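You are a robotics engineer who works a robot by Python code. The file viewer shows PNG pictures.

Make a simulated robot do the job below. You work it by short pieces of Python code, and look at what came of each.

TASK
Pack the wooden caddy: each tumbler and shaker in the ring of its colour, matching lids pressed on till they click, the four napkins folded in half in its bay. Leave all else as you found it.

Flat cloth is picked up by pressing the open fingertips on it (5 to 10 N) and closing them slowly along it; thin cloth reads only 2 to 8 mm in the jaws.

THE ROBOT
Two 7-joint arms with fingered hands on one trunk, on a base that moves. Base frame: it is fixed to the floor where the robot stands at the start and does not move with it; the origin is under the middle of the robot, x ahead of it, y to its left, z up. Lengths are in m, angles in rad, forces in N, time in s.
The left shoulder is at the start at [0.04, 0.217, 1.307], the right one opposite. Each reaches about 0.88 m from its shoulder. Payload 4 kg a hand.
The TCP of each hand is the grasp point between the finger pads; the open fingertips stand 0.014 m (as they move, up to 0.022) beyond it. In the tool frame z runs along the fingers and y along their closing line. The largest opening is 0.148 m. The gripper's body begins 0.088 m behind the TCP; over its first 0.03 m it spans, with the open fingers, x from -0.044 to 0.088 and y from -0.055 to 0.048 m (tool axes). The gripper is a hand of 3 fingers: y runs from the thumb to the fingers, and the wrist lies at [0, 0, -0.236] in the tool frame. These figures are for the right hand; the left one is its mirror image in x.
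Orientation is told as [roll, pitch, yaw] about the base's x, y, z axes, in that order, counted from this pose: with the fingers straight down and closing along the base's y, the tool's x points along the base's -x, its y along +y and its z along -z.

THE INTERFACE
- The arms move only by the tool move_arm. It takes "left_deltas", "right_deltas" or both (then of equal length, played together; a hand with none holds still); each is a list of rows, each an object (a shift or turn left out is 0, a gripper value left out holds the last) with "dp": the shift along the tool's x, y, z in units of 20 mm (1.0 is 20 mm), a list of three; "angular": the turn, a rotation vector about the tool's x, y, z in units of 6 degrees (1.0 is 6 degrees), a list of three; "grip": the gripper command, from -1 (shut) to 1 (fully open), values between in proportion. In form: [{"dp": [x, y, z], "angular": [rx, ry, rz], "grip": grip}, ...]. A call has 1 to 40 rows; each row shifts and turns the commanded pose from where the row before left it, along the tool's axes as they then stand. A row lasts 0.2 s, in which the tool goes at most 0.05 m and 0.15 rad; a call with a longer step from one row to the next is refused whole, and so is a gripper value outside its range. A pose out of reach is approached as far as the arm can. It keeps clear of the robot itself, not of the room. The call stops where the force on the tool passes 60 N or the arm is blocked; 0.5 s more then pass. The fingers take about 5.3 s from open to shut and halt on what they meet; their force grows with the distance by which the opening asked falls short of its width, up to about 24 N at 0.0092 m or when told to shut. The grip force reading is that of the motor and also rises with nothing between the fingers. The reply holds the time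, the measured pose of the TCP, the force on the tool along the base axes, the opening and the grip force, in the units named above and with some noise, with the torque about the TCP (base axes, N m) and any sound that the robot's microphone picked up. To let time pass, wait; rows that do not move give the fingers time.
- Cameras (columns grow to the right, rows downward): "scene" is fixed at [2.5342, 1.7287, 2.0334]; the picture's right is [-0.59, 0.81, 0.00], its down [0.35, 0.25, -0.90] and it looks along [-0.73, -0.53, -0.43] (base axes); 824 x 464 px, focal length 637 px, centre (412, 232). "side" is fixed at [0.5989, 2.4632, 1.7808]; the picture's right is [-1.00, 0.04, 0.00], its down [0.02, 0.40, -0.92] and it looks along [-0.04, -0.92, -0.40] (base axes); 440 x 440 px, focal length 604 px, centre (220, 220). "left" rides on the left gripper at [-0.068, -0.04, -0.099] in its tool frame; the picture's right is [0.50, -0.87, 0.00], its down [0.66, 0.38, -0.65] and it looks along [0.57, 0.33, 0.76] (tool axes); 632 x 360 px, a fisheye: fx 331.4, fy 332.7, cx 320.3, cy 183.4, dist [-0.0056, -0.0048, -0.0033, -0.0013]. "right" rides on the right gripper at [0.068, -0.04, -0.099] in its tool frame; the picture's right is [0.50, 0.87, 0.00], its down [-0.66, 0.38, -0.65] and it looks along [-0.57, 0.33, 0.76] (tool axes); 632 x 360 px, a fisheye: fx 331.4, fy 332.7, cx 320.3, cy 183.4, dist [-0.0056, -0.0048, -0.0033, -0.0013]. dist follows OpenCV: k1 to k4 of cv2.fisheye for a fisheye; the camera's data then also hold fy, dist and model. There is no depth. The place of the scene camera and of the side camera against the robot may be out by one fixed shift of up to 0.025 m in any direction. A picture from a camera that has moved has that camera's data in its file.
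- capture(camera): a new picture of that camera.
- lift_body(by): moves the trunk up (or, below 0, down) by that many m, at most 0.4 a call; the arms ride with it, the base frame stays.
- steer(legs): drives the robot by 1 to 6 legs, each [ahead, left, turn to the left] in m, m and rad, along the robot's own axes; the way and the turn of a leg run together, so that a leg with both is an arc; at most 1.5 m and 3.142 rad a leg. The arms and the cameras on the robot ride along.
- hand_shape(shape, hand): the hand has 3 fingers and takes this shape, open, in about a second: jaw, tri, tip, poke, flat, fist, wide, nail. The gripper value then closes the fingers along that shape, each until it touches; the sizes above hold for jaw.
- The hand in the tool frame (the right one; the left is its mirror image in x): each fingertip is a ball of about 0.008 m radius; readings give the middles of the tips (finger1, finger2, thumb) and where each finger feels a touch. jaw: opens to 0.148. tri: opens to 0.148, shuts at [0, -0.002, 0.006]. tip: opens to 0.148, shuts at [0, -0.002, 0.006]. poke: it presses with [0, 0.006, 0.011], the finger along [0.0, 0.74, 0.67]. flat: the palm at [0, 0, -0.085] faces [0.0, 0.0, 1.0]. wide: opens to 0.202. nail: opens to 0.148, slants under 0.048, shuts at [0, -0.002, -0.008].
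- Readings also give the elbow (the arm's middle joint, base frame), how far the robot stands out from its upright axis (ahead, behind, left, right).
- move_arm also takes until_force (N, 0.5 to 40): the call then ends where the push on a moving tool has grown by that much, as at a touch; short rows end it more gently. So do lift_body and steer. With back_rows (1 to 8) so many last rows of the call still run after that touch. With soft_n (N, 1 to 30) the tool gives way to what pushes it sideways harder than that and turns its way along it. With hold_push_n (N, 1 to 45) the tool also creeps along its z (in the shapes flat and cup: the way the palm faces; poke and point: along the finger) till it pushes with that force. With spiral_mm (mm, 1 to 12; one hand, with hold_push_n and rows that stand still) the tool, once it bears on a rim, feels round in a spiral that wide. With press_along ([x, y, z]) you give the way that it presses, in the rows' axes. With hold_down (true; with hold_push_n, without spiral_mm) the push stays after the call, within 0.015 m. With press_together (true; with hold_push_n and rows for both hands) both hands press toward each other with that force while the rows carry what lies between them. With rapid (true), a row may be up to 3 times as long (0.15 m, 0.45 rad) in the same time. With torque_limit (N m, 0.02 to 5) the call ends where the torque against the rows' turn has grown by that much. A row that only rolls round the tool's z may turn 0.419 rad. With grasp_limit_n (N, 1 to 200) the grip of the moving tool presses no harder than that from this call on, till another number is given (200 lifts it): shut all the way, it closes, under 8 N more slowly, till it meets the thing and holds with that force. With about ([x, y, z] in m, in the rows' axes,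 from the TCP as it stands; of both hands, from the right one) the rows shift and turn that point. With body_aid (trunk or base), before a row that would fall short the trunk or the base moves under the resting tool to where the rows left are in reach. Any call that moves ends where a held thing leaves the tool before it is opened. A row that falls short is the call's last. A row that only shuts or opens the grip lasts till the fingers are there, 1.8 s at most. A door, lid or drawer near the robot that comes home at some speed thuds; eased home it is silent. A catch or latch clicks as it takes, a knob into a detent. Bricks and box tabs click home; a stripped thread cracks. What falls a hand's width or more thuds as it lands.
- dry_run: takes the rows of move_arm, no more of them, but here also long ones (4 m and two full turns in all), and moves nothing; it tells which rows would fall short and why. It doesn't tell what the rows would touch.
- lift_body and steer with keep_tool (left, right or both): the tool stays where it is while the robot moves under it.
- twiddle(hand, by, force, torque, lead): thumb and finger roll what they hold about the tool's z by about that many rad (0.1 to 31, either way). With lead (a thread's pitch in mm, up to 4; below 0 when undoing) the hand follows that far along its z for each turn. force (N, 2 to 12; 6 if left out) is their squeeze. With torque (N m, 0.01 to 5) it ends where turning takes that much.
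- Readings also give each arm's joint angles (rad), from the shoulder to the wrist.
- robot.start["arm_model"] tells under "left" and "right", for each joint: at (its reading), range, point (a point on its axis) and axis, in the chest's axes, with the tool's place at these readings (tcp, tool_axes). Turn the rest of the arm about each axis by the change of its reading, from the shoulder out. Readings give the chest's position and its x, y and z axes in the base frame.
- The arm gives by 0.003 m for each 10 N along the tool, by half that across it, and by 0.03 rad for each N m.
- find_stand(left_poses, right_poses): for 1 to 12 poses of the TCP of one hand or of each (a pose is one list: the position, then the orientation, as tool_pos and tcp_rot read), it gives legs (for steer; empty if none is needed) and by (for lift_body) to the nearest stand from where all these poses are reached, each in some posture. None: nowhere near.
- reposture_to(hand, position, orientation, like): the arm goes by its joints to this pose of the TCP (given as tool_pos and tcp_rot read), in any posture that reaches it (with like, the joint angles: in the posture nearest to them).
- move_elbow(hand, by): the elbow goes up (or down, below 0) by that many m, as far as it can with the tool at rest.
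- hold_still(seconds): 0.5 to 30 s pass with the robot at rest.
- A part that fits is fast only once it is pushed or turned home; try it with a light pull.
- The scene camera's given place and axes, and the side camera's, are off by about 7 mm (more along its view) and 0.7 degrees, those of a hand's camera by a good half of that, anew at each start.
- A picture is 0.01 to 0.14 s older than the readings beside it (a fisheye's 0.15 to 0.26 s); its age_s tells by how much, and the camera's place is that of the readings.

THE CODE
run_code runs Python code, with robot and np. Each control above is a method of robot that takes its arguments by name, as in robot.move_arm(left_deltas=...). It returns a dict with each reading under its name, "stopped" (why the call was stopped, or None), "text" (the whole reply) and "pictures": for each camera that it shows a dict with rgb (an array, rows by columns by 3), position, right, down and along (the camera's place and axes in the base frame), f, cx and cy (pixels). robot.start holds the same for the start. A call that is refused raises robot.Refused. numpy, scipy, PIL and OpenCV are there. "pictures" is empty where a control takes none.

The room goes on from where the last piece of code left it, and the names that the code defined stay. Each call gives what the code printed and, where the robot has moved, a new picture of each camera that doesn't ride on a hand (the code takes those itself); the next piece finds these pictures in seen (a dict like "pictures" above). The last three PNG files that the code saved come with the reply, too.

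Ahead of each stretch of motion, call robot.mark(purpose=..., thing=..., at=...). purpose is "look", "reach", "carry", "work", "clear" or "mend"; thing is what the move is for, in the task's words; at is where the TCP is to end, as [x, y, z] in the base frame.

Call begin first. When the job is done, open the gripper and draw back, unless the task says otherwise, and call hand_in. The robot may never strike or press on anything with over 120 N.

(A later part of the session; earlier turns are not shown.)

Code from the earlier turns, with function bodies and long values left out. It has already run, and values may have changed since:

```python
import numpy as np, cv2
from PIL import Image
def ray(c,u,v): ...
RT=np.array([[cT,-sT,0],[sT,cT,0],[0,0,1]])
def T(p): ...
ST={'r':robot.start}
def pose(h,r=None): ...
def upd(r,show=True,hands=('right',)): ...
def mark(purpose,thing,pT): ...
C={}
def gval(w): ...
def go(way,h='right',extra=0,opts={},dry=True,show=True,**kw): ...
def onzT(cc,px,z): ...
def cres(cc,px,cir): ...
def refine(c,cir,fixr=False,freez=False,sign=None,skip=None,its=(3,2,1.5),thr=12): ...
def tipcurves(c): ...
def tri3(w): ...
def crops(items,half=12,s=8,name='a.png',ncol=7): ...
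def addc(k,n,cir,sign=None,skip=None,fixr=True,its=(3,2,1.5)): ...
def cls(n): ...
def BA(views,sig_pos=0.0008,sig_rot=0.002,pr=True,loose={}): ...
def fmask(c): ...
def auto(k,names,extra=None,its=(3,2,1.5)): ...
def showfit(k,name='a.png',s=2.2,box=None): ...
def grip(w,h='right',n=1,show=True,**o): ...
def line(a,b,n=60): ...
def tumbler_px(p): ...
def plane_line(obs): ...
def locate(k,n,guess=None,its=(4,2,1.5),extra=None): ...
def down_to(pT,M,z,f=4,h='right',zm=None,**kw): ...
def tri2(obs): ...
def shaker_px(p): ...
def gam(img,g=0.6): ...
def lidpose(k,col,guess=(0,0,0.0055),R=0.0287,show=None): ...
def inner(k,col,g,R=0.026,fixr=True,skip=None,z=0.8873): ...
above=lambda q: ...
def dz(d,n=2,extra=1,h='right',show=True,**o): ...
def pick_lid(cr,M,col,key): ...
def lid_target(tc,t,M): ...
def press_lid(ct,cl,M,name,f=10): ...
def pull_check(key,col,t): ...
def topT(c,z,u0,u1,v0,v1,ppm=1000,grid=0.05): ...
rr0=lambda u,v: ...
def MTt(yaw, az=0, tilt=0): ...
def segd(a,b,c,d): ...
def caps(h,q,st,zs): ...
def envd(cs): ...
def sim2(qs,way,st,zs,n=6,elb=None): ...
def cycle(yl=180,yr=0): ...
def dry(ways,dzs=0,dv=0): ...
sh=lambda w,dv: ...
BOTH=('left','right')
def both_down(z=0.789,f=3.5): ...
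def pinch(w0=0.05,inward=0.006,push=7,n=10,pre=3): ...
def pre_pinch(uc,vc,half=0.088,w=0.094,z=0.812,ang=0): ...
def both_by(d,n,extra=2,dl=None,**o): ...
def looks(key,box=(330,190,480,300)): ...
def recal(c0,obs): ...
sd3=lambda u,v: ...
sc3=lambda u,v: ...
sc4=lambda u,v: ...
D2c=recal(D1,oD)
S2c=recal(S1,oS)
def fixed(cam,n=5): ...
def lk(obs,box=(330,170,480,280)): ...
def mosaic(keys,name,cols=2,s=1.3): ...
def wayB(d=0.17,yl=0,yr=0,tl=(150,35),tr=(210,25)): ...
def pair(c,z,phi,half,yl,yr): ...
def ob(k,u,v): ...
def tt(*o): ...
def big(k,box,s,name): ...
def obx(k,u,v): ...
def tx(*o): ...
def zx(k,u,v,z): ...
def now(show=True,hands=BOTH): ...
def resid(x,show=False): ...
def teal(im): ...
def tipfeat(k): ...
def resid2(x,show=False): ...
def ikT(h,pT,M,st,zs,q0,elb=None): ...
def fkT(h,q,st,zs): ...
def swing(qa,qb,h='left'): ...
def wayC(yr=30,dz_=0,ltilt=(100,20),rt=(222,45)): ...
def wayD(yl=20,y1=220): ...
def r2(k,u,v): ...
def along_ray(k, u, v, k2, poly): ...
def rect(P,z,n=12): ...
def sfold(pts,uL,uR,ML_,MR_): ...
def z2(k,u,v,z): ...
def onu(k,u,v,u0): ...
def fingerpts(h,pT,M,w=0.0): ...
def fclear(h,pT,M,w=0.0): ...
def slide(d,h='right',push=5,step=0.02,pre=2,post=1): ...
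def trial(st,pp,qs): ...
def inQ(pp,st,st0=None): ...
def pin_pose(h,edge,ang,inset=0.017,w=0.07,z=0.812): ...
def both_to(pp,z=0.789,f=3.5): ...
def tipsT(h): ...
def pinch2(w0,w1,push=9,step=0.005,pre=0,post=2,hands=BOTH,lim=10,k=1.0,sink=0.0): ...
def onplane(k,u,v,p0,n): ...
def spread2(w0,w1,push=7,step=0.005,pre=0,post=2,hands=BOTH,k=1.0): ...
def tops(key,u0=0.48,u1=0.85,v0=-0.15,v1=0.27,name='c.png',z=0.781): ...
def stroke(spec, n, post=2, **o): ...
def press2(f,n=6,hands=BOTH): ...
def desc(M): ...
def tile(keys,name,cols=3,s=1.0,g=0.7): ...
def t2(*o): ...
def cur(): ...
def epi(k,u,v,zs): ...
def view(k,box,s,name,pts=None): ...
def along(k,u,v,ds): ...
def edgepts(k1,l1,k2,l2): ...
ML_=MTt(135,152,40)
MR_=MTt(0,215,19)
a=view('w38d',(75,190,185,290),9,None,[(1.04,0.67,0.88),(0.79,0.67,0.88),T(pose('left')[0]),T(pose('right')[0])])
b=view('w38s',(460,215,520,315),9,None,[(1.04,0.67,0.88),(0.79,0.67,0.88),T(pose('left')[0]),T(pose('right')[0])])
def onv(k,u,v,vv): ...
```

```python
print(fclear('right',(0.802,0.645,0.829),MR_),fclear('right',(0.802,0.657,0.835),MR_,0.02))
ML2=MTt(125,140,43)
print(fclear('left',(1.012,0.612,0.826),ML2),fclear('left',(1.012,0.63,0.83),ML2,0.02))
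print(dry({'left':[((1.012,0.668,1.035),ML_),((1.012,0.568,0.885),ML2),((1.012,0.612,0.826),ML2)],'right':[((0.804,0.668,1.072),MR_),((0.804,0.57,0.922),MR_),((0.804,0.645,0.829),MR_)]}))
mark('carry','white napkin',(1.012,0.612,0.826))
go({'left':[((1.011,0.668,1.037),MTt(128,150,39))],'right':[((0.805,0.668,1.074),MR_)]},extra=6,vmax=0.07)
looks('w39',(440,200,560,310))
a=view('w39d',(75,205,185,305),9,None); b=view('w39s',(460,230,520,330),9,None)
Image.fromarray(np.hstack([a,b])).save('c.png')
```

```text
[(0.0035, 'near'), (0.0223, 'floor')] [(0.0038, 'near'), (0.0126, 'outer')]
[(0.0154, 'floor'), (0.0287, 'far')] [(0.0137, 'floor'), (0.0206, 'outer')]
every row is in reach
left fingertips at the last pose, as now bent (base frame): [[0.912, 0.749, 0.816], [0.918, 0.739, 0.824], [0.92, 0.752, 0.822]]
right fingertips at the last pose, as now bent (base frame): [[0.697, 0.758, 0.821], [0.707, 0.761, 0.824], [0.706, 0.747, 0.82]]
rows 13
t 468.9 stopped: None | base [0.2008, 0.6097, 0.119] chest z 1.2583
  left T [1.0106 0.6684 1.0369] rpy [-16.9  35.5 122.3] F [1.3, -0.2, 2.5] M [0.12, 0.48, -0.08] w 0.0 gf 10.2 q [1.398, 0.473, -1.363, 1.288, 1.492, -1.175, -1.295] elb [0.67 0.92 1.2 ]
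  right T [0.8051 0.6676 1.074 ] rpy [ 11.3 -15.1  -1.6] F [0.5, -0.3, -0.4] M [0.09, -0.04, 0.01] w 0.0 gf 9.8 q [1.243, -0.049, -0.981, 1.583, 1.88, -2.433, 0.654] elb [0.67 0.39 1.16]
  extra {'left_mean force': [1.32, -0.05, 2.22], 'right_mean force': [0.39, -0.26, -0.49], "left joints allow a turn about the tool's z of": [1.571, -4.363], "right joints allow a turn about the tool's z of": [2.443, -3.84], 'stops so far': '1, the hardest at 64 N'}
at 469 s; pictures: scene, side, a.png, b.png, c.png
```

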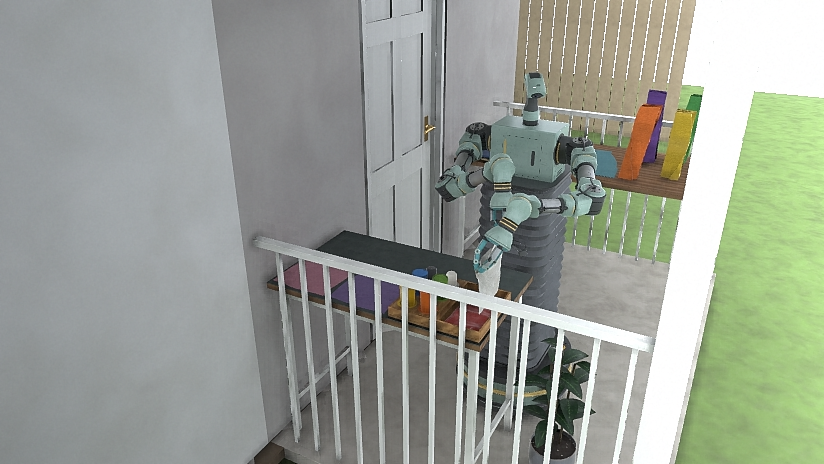

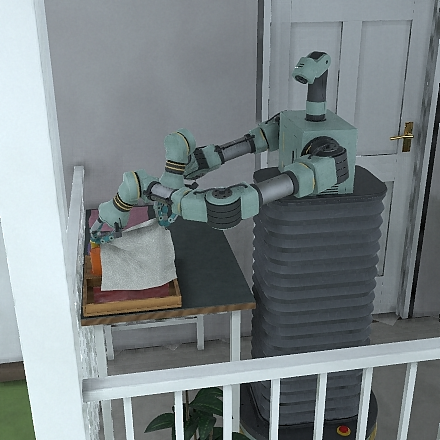

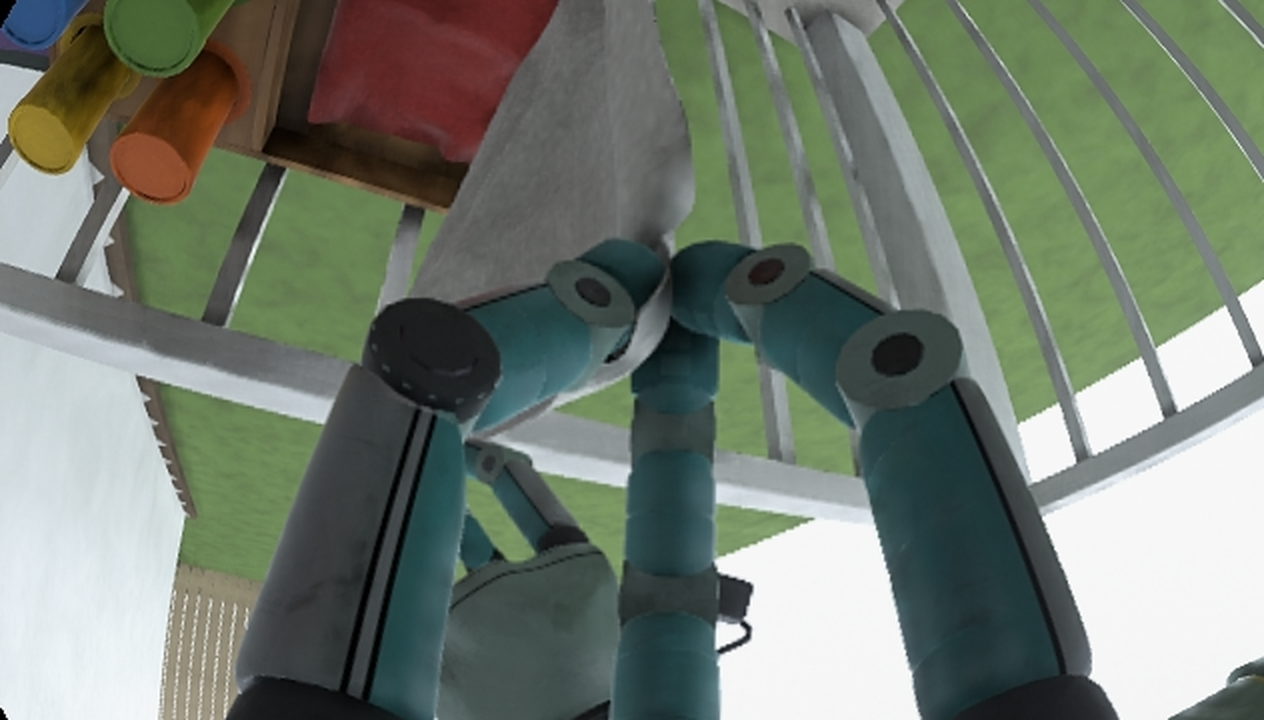

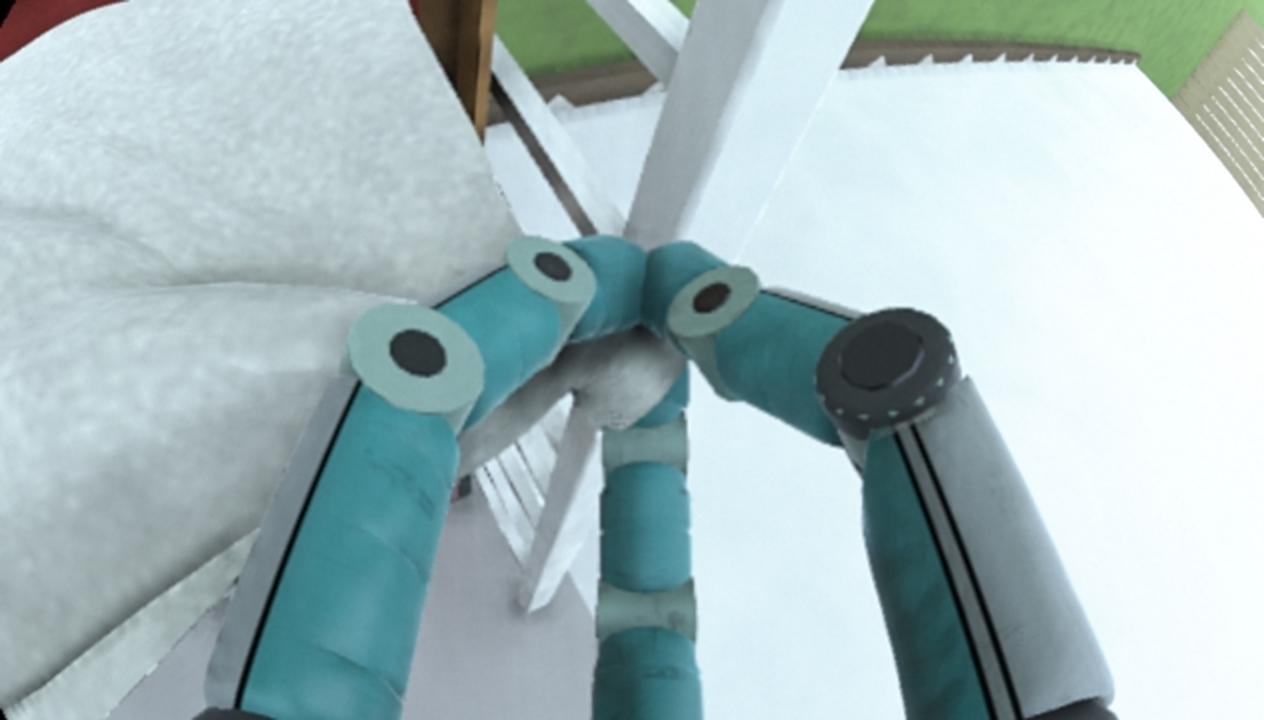

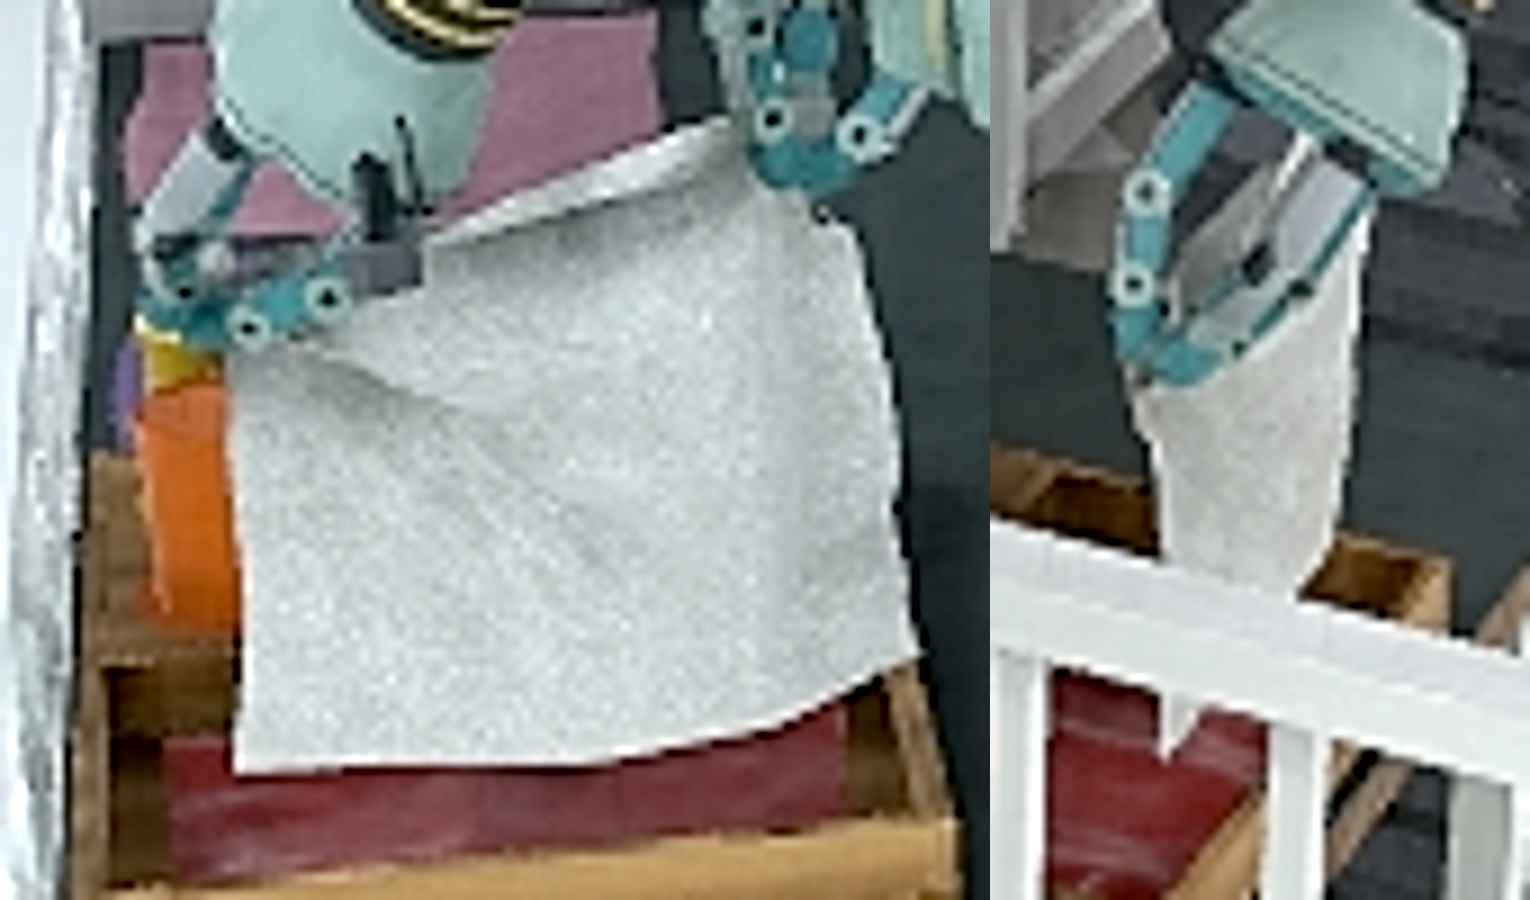

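```python
print('far',tx(('w39d',237,772),('w39s',175,762)))
for c in [(338,555),(345,520),(305,595)]: print('near',c,tx(('w39d',920,655),('w39s',*c)))
for c in [(237,772),(420,765),(600,762),(760,725),(920,655),(850,225)]:
    print(c,[onv('w39d',*c,vv).tolist() for vv in (0.645,0.67)])
a=view('w38r',(270,60,390,220),6,None);b=view('w39r',(270,60,390,220),6,None); Image.fromarray(np.hstack([a,b])).save('a.png')
print(ST['r']['right_fingertips'],ST['r']['left_fingertips'])
```

```text
far ([1.011, 0.672, 0.853], 0.2)
near (338, 555) ([0.777, 0.642, 0.836], 5.9)
near (345, 520) ([0.775, 0.645, 0.845], 3.9)
near (305, 595) ([0.778, 0.627, 0.821], 7.8)
(237, 772) [[1.012, 0.645, 0.837], [1.011, 0.67, 0.851]]
(420, 765) [[0.949, 0.645, 0.833], [0.949, 0.67, 0.847]]
(600, 762) [[0.886, 0.645, 0.828], [0.887, 0.67, 0.842]]
(760, 725) [[0.829, 0.645, 0.837], [0.83, 0.67, 0.851]]
(920, 655) [[0.771, 0.645, 0.859], [0.773, 0.67, 0.872]]
(850, 225) [[0.789, 0.645, 1.028], [0.792, 0.67, 1.04]]
[[0.0069, 0.0054, 0.0076], [-0.0039, 0.0065, 0.0074], [0.0004, -0.0073, 0.0079]] [[-0.0058, 0.0031, 0.0075], [0.0076, 0.0061, 0.0094], [-0.0002, -0.0061, 0.0068]]
at 469 s; pictures: a.png
```

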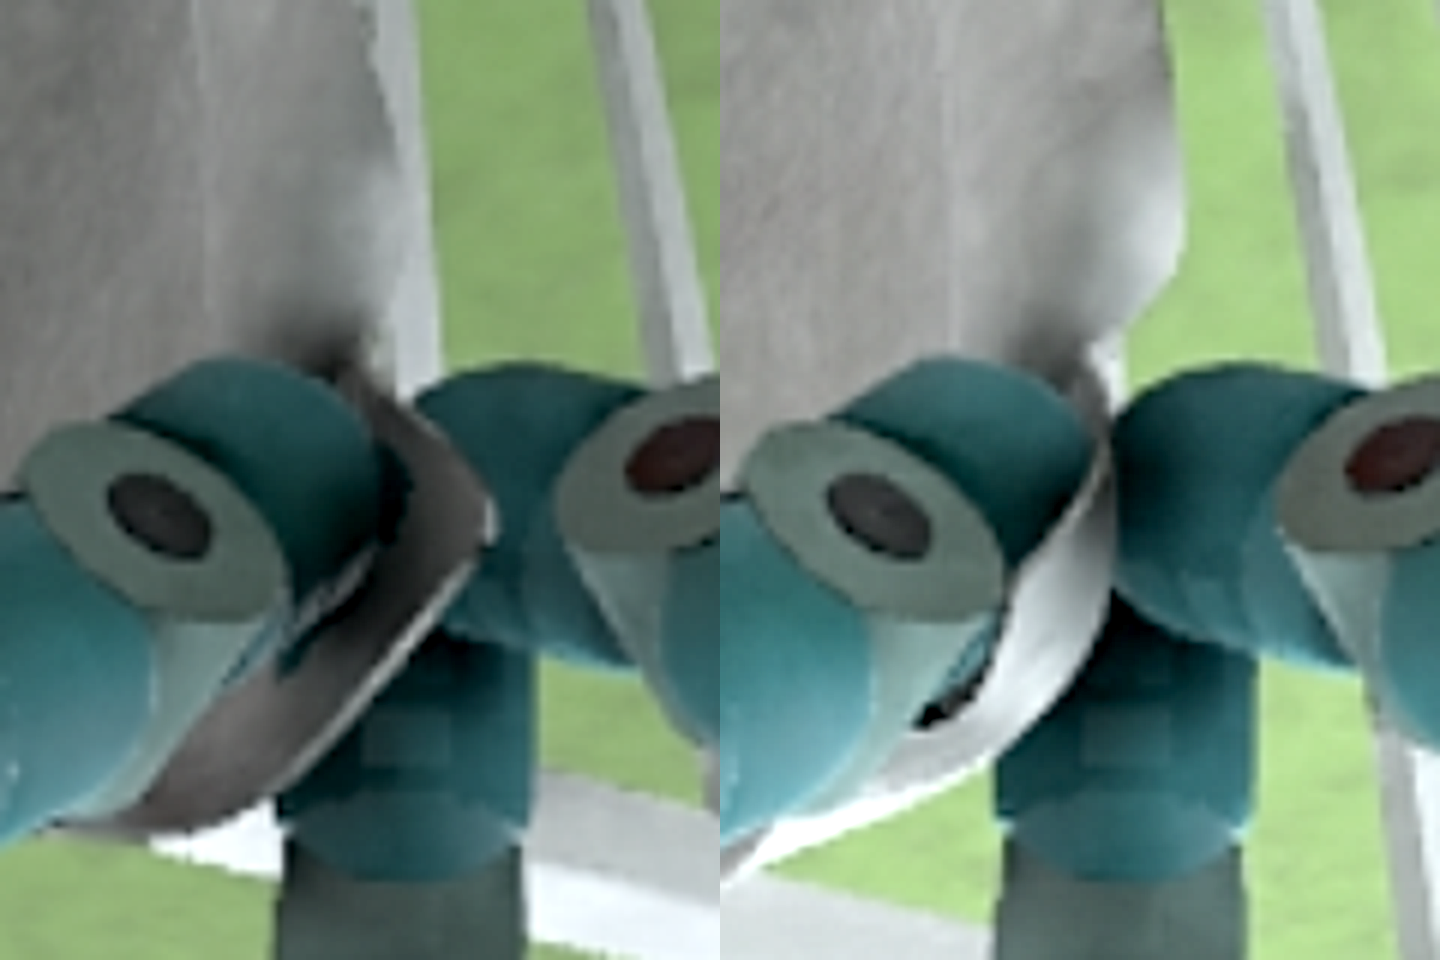

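```python
ML1=MTt(128,150,39); ML2=MTt(125,142,42)
Rp=[(0.671,1.052),(0.665,1.028),(0.622,0.985),(0.572,0.922)]; Lp=[(0.671,1.018),(0.665,0.994),(0.622,0.949),(0.574,0.886)]
mark('work','white napkin',(1.02,0.574,0.886))
go({'left':[((1.021,v,z),ML1) for v,z in Lp],'right':[((0.821,v,z),MR_) for v,z in Rp]},extra=3,vmax=0.05)
looks('w40',(420,230,540,340))
a=view('w40d',(75,220,185,320),9,None); b=view('w40s',(440,245,500,345),9,None)
Image.fromarray(np.hstack([a,b])).save('c.png')
```

```text
rows 24
t 474.0 stopped: None | base [0.2008, 0.6097, 0.119] chest z 1.2585
  left T [1.0211 0.5736 0.8862] rpy [-16.8  35.8 122.4] F [2.2, 0.0, 2.2] M [0.11, 0.49, -0.08] w 0.0 gf 10.2 q [1.18, 0.164, -1.391, 0.892, 1.23, -0.876, -1.408] elb [0.67 0.81 1.12]
  right T [0.8212 0.5714 0.9223] rpy [ 11.2 -15.5  -1.5] F [-0.7, 0.0, 0.2] M [0.02, -0.1, -0.01] w 0.0 gf 9.6 q [0.833, 0.131, -0.84, 1.672, 1.433, -2.222, 0.185] elb [0.6  0.32 1.03]
  extra {'left_mean force': [2.44, 0.22, 1.97], 'right_mean force': [-0.78, -0.01, 0.19], "left joints allow a turn about the tool's z of": [1.571, -5.061], "right joints allow a turn about the tool's z of": [2.967, -2.967], 'stops so far': '1, the hardest at 64 N'}
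at 474 s; pictures: scene, side, a.png, b.png, c.png
```

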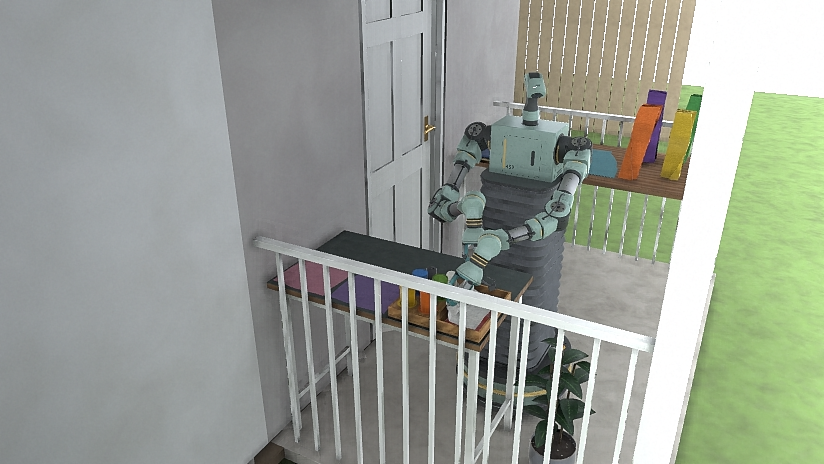

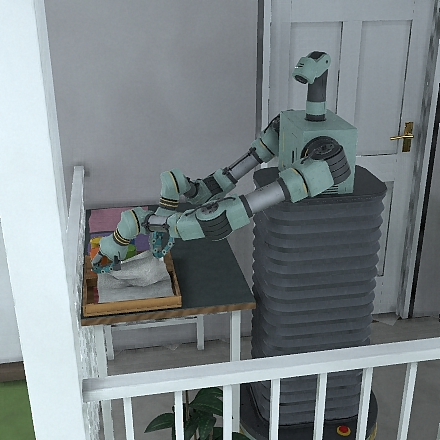

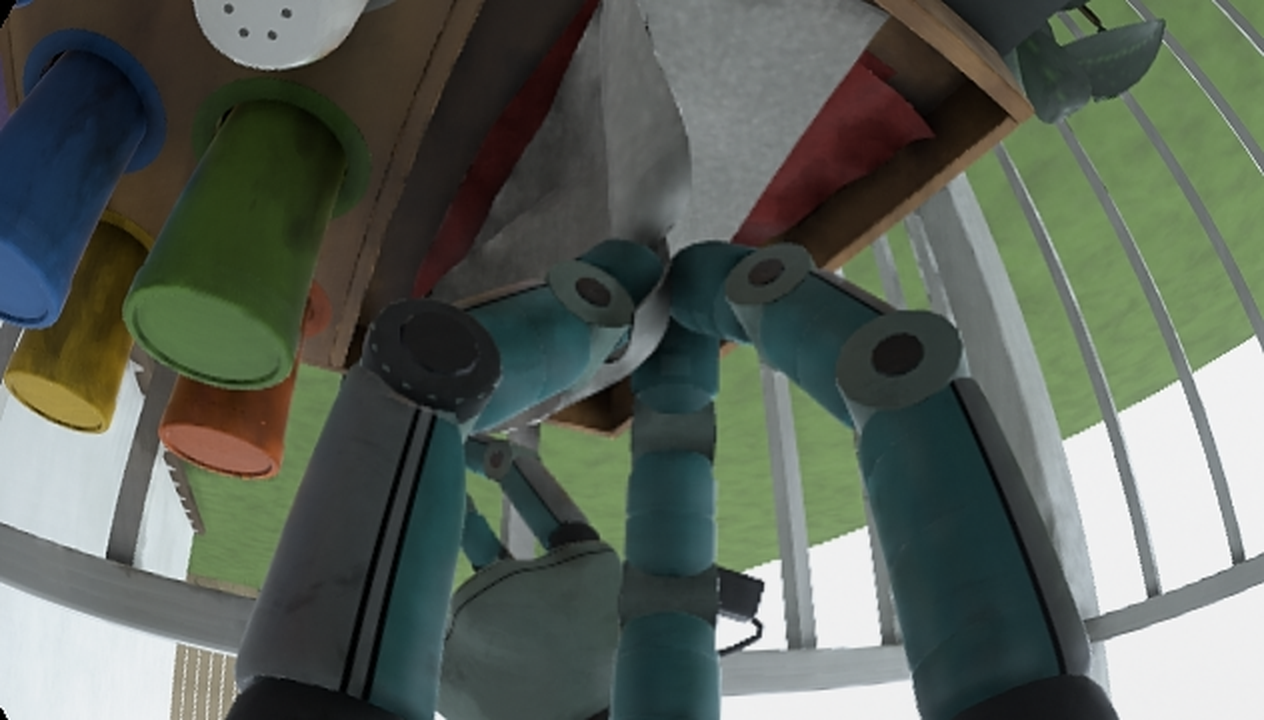

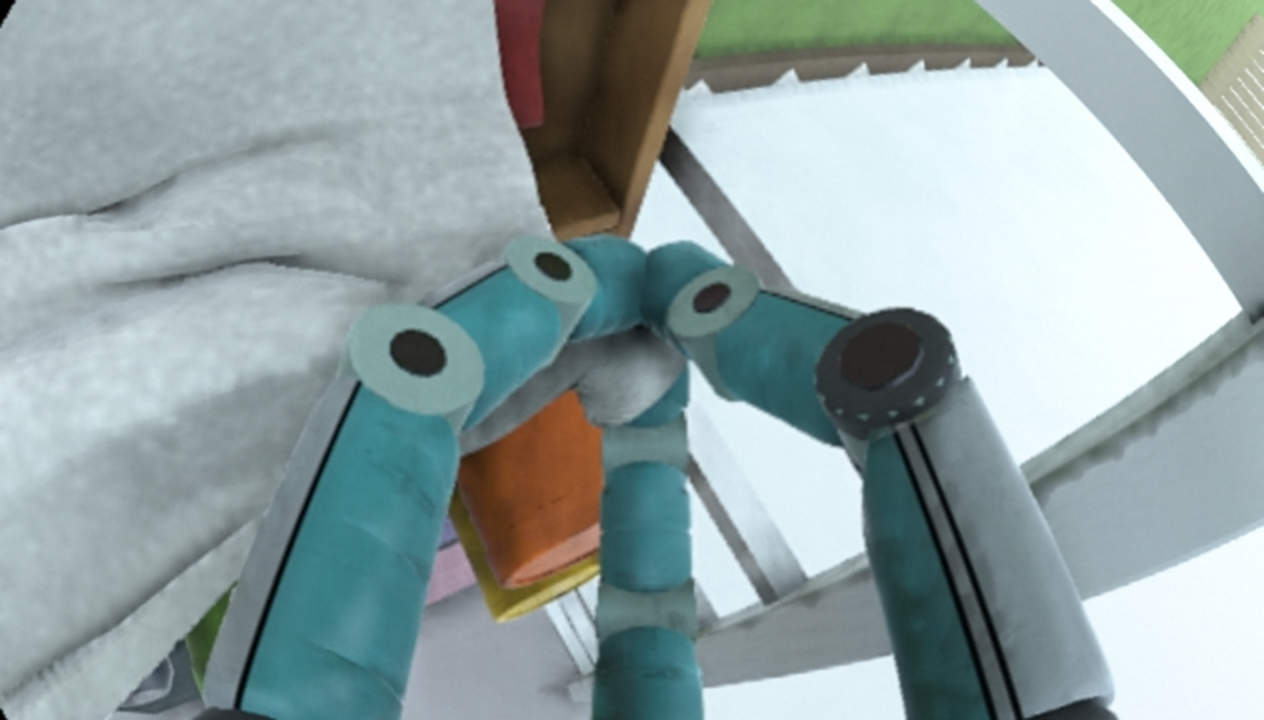

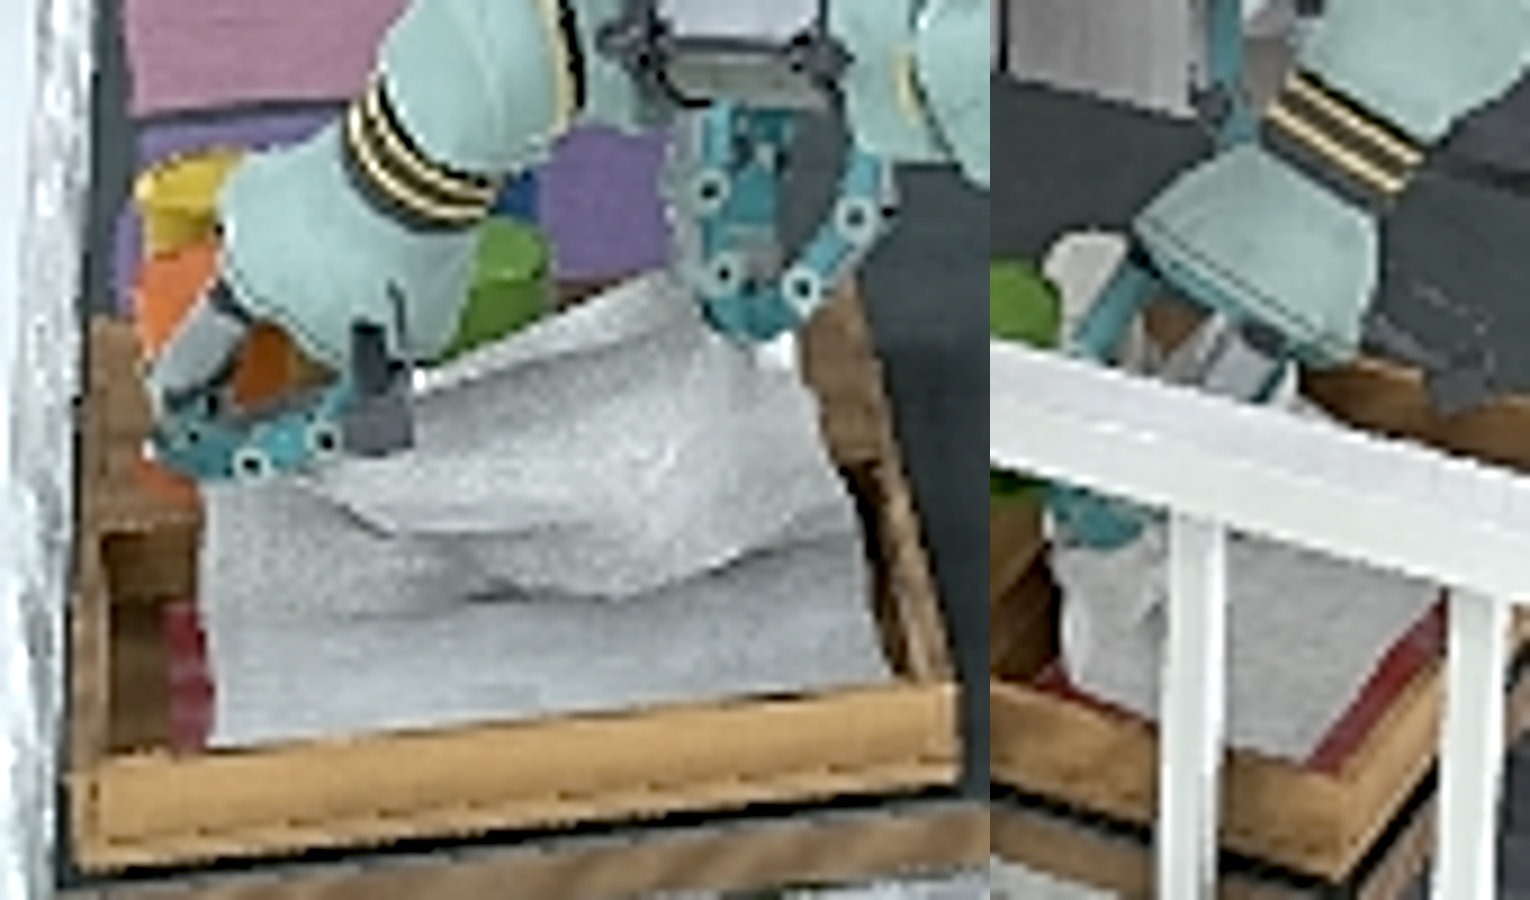

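```python
print('near corner',z2('w40r',888,15,0.798),'edge',z2('w40r',735,240,0.798))
print('far corner',zx('w40s',315,765,0.798),'edge',zx('w40s',380,670,0.798),zx('w40s',450,600,0.798))
print('bend far',zx('w40s',75,670,0.80),zx('w40d',210,620,0.80),zx('w40d',500,600,0.80),zx('w40d',855,540,0.80))
print('bend r',z2('w40r',590,30,0.803),z2('w40r',500,200,0.803),z2('w40r',440,285,0.803))
print('far edge l',z2('w40l',497,10,0.798),z2('w40l',510,100,0.80))
print('red',z2('w40r',935,135,0.795),z2('w40r',895,72,0.793))
```

```text
near corner [0.778, 0.639, 0.798] edge [0.9, 0.665, 0.798]
far corner [1.026, 0.665, 0.798] edge [0.954, 0.661, 0.798] [0.894, 0.666, 0.798]
bend far [1.013, 0.556, 0.8] [1.024, 0.563, 0.8] [0.919, 0.569, 0.8] [0.786, 0.548, 0.8]
bend r [0.835, 0.559, 0.803] [0.922, 0.563, 0.803] [0.989, 0.557, 0.803]
far edge l [1.027, 0.585, 0.798] [1.033, 0.556, 0.8]
red [0.806, 0.697, 0.795] [0.796, 0.662, 0.793]
at 474 s; pictures: none, as the robot has not moved
```

```python
def bay(key,z=0.797,name='c.png'):
    ims=[]
    for k in 'rlsd':
        c=C[key+k]
        if k=='s': c={**S2c,'rgb':c['rgb']}
        if k=='d': c={**D2c,'rgb':c['rgb']}
        ims.append(topT(c,z,0.74,1.09,0.49,0.72,2000,0.05))
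    Image.fromarray(np.hstack(ims)).save(name)
bay('w40')
```

```text
at 474 s; pictures: c.png
```

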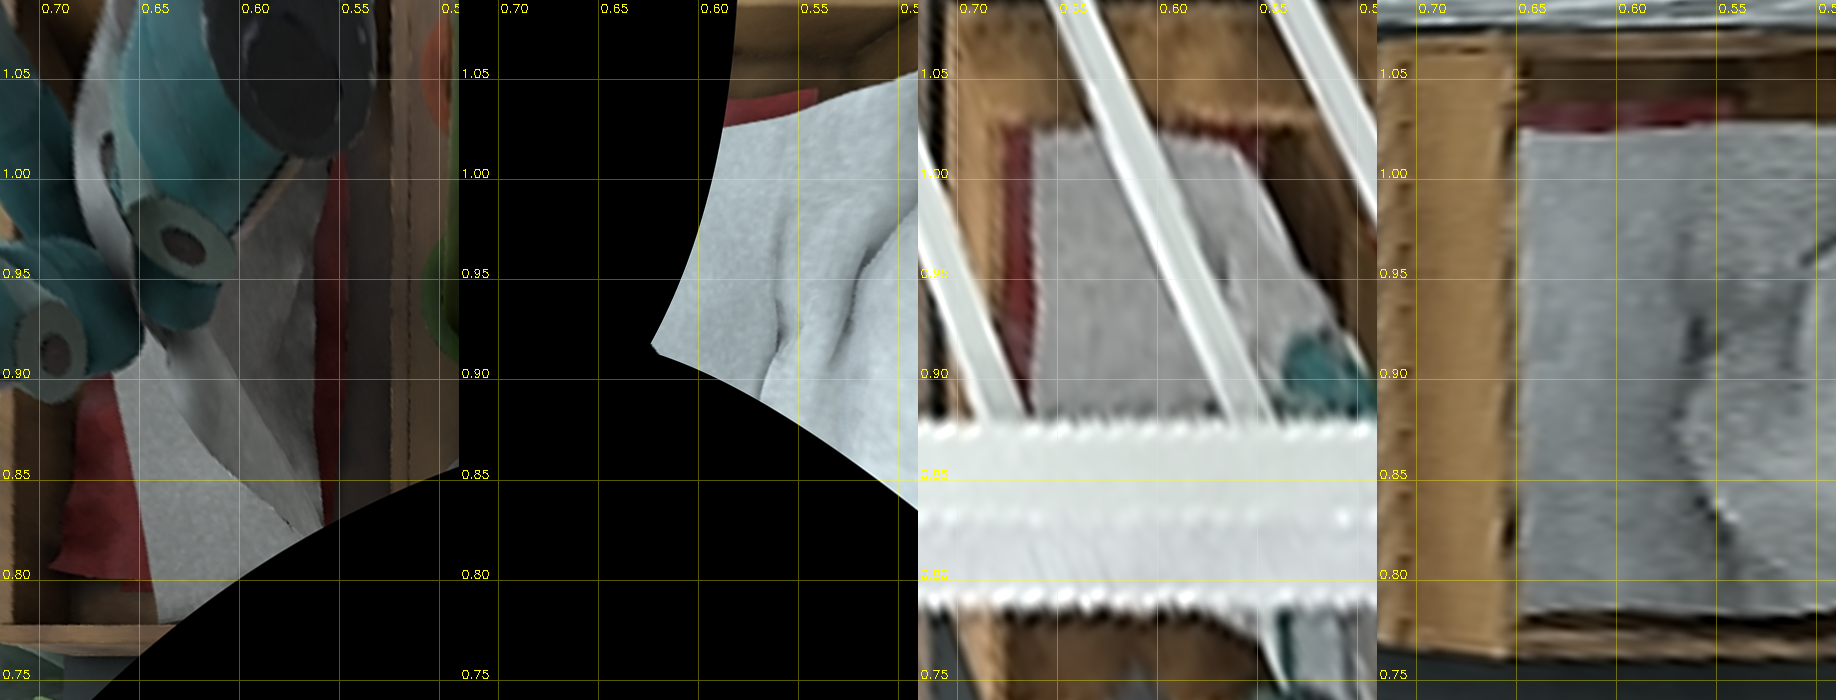

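```python
Rp=[(0.563,0.906),(0.570,0.888),(0.598,0.866),(0.620,0.845),(0.628,0.829)]; Lp=[(0.569,0.879),(0.575,0.864),(0.590,0.848),(0.601,0.834),(0.605,0.824)]
Ms=[ML1,MTt(127,148,40),MTt(126,145,41),ML2,ML2]
for (v,z),M_ in zip(Lp,Ms): print(fclear('left',(1.021,v,z),M_))
for v,z in Rp: print(fclear('right',(0.819,v,z),MR_))
mark('work','white napkin',(1.021,0.605,0.824))
go({'left':[((1.021,v,z),M_) for (v,z),M_ in zip(Lp,Ms)],'right':[((0.819,v,z),MR_) for v,z in Rp]},extra=3,vmax=0.045)
looks('w41',(420,230,540,340)); bay('w41')
```

```text
[(0.0269, 'rail'), (0.0312, 'cup')]
[(0.0266, 'rail'), (0.0374, 'cup')]
[(0.0261, 'rail'), (0.0308, 'far')]
[(0.0237, 'floor'), (0.0239, 'far')]
[(0.0137, 'floor'), (0.0199, 'far')]
[(0.0449, 'cup'), (0.0752, 'deck')]
[(0.039, 'cup'), (0.0621, 'deck')]
[(0.0441, 'near'), (0.0498, 'cup')]
[(0.0259, 'near'), (0.0383, 'floor')]
[(0.0139, 'near'), (0.0223, 'floor')]
rows 18
t 478.1 stopped: None | base [0.2008, 0.6097, 0.119] chest z 1.2585
  left T [1.021  0.6053 0.8237] rpy [-14.7  39.7 119.9] F [2.5, -0.1, 2.1] M [0.18, 0.47, -0.11] w 0.0 gf 9.9 q [1.065, 0.162, -1.297, 0.684, 1.429, -0.667, -1.915] elb [0.65 0.81 1.09]
  right T [0.8195 0.6281 0.8291] rpy [ 11.1 -15.6  -1.5] F [-0.5, -0.2, -0.1] M [0.05, -0.08, 0.0] w 0.0 gf 9.9 q [0.735, 0.007, -0.929, 1.415, 1.079, -1.862, -0.047] elb [0.58 0.37 1.  ]
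  extra {'left_mean force': [2.51, -0.16, 1.98], 'right_mean force': [-0.44, -0.1, -0.24], "left joints allow a turn about the tool's z of": [1.047, -5.061], "right joints allow a turn about the tool's z of": [1.571, -3.142], 'stops so far': '1, the hardest at 64 N'}
at 478 s; pictures: scene, side, a.png, b.png, c.png
```

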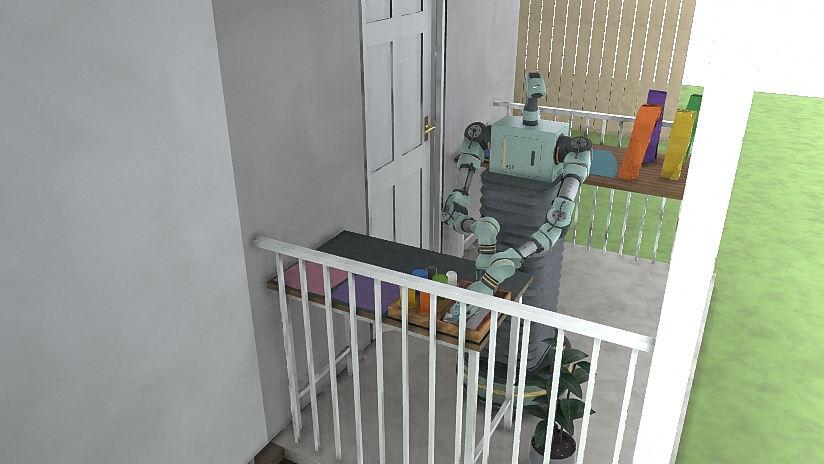

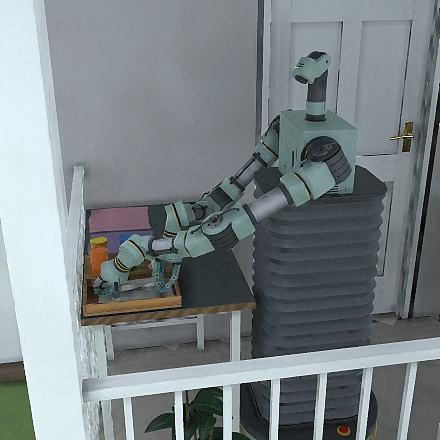

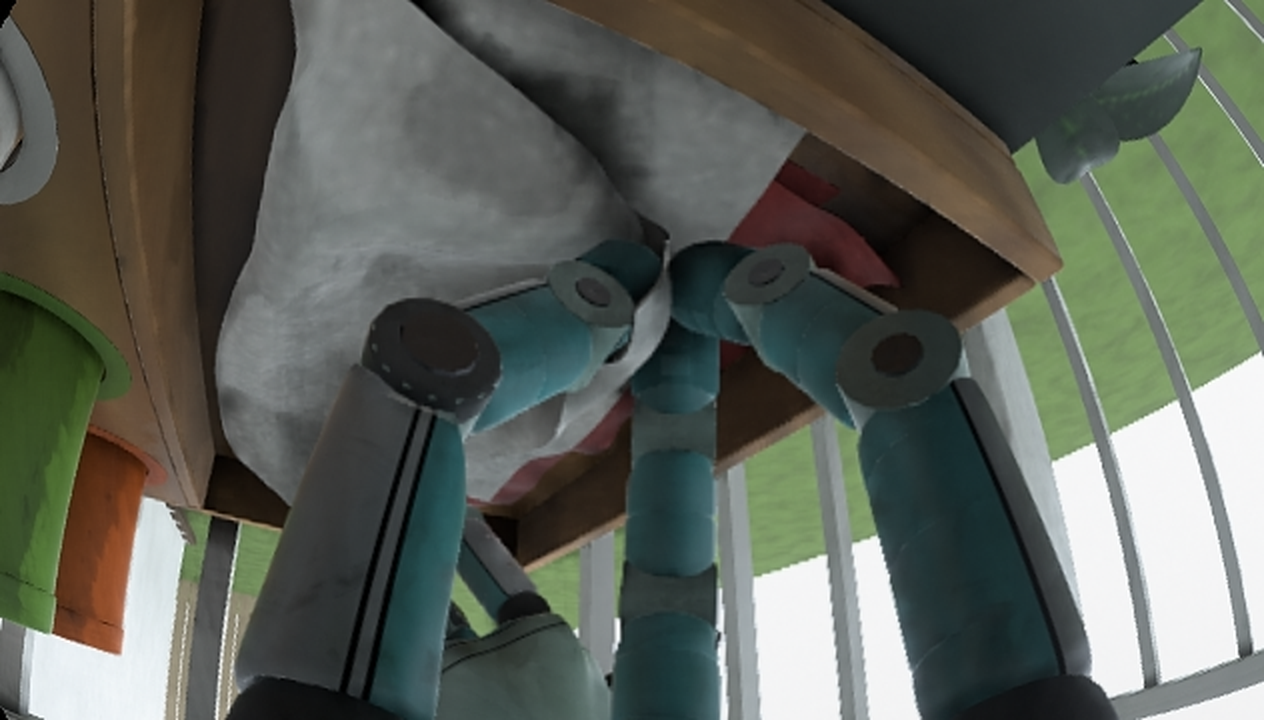

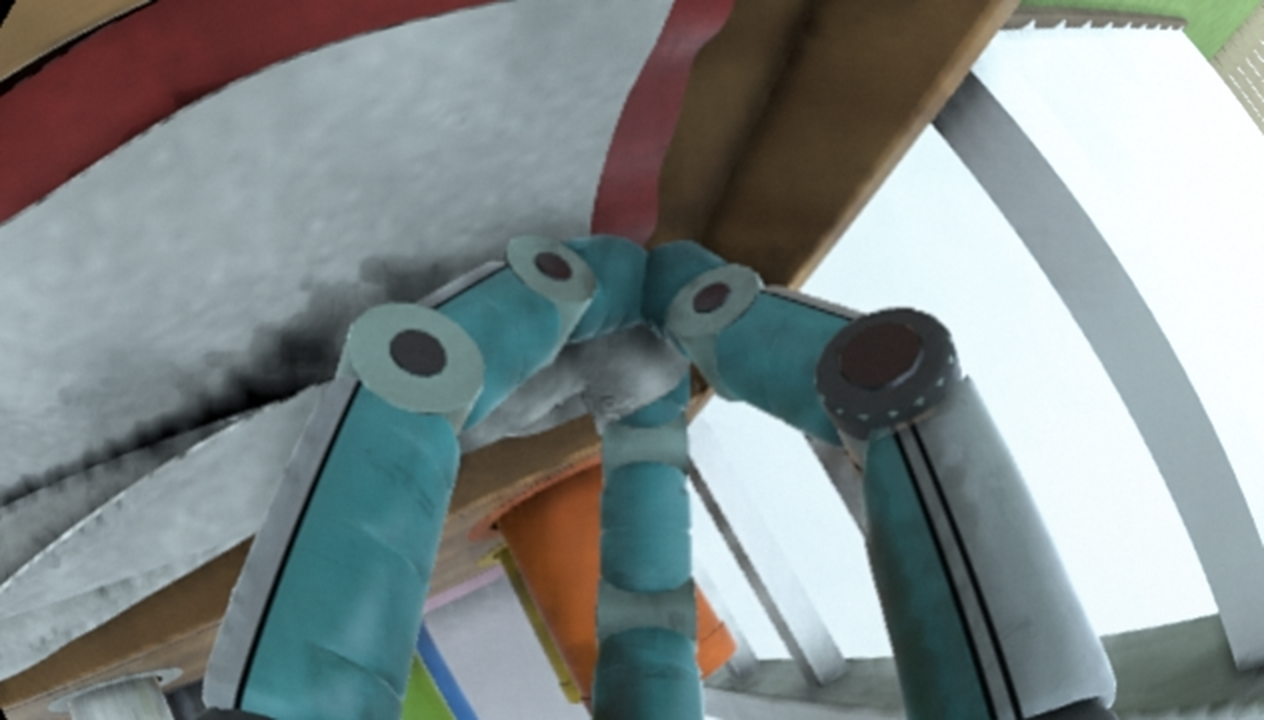

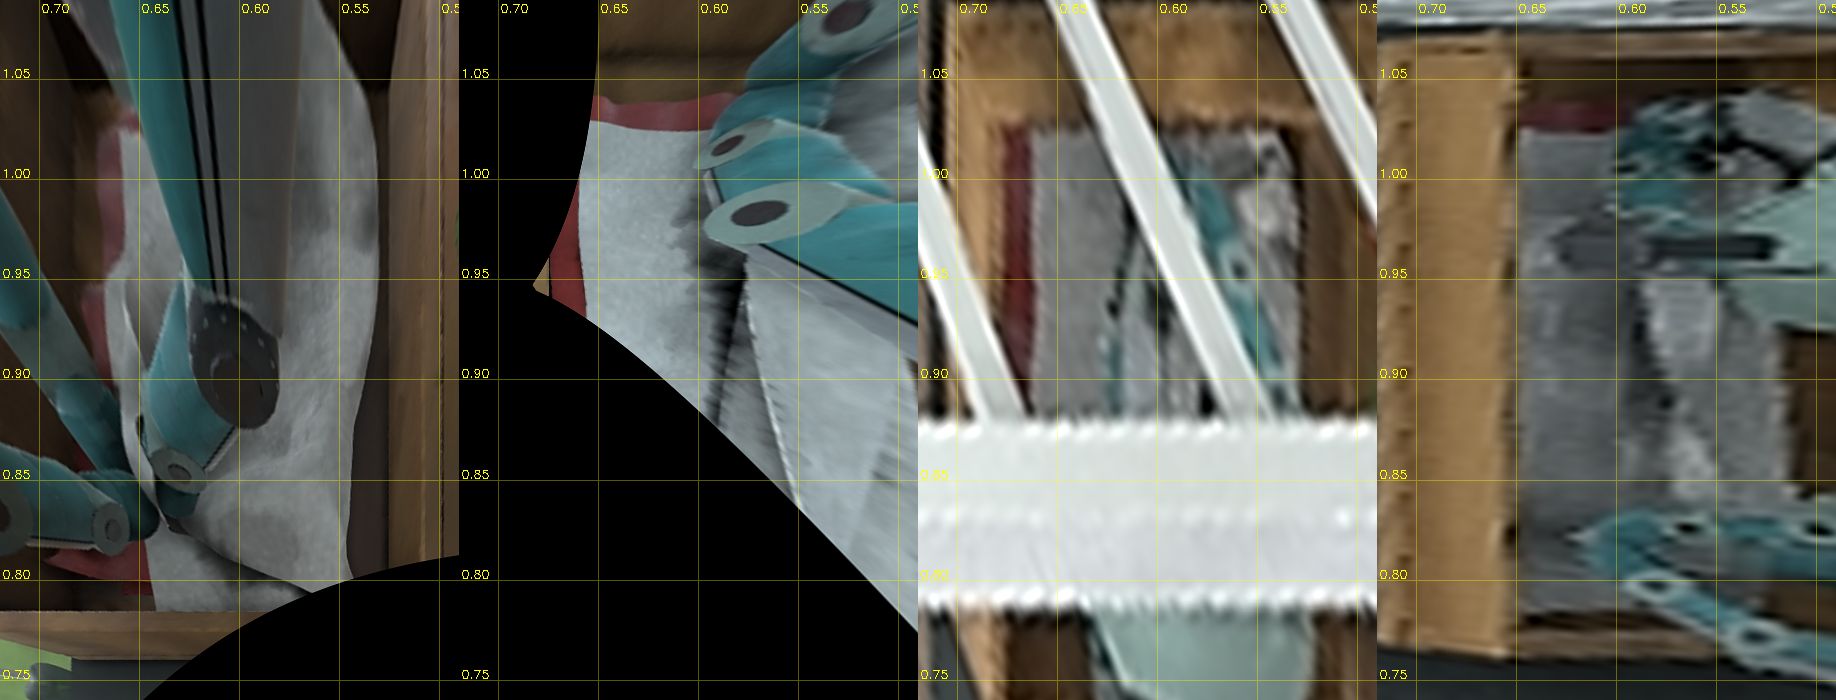

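```python
print(fclear('left',(1.021,0.609,0.828),ML2,0.024),fclear('left',(1.02,0.64,0.845),ML2,0.024),fclear('right',(0.819,0.635,0.831),MR_,0.02),fclear('right',(0.817,0.652,0.85),MR_,0.02))
mark('clear','white napkin',(1.0,0.66,0.93))
go({'left':[((1.021,0.609,0.828),ML2)],'right':[((0.819,0.635,0.831),MR_)]},vmax=0.03,show=False)
upd(robot.move_arm(left_deltas=[{'grip':gval(0.024)},{}],right_deltas=[{'grip':gval(0.02)},{}]),False,BOTH)
go({'left':[((1.021,0.632,0.838),ML2),((1.018,0.655,0.858),ML2),((1.005,0.668,0.94),ML1)],'right':[((0.818,0.645,0.84),MR_),((0.815,0.655,0.86),MR_),((0.81,0.655,0.95),MR_)]},vmax=0.08,vlim=[0.05,0.06,None],extra=3)
looks('w42',(420,230,540,340)); bay('w42')
```

```text
[(0.0109, 'floor'), (0.0142, 'far')] [(0.0187, 'rail'), (0.0191, 'outer')] [(0.0092, 'near'), (0.0225, 'floor')] [(0.0242, 'near'), (0.0246, 'outer')]
rows 15
t 483.9 stopped: None | base [0.2008, 0.6097, 0.119] chest z 1.2586
  left T [1.0043 0.6678 0.94  ] rpy [-16.8  35.6 122.8] F [2.3, 0.4, 1.3] M [0.03, 0.37, -0.13] w 0.0256 gf 0.1 q [1.232, 0.452, -1.375, 1.232, 1.321, -1.002, -1.34] elb [0.66 0.91 1.15]
  right T [0.8108 0.6559 0.95  ] rpy [ 11.1 -15.6  -1.5] F [-1.5, -0.1, -0.6] M [0.06, -0.25, -0.05] w 0.02 gf 0.1 q [0.883, -0.08, -0.86, 1.566, 1.414, -2.327, 0.316] elb [0.61 0.4  1.04]
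  extra {'left_mean force': [2.35, 0.38, 1.44], 'right_mean force': [-1.45, -0.11, -0.45], "left joints allow a turn about the tool's z of": [1.745, -4.538], "right joints allow a turn about the tool's z of": [2.094, -3.316], 'stops so far': '1, the hardest at 64 N'}
at 484 s; pictures: scene, side, a.png, b.png, c.png
```

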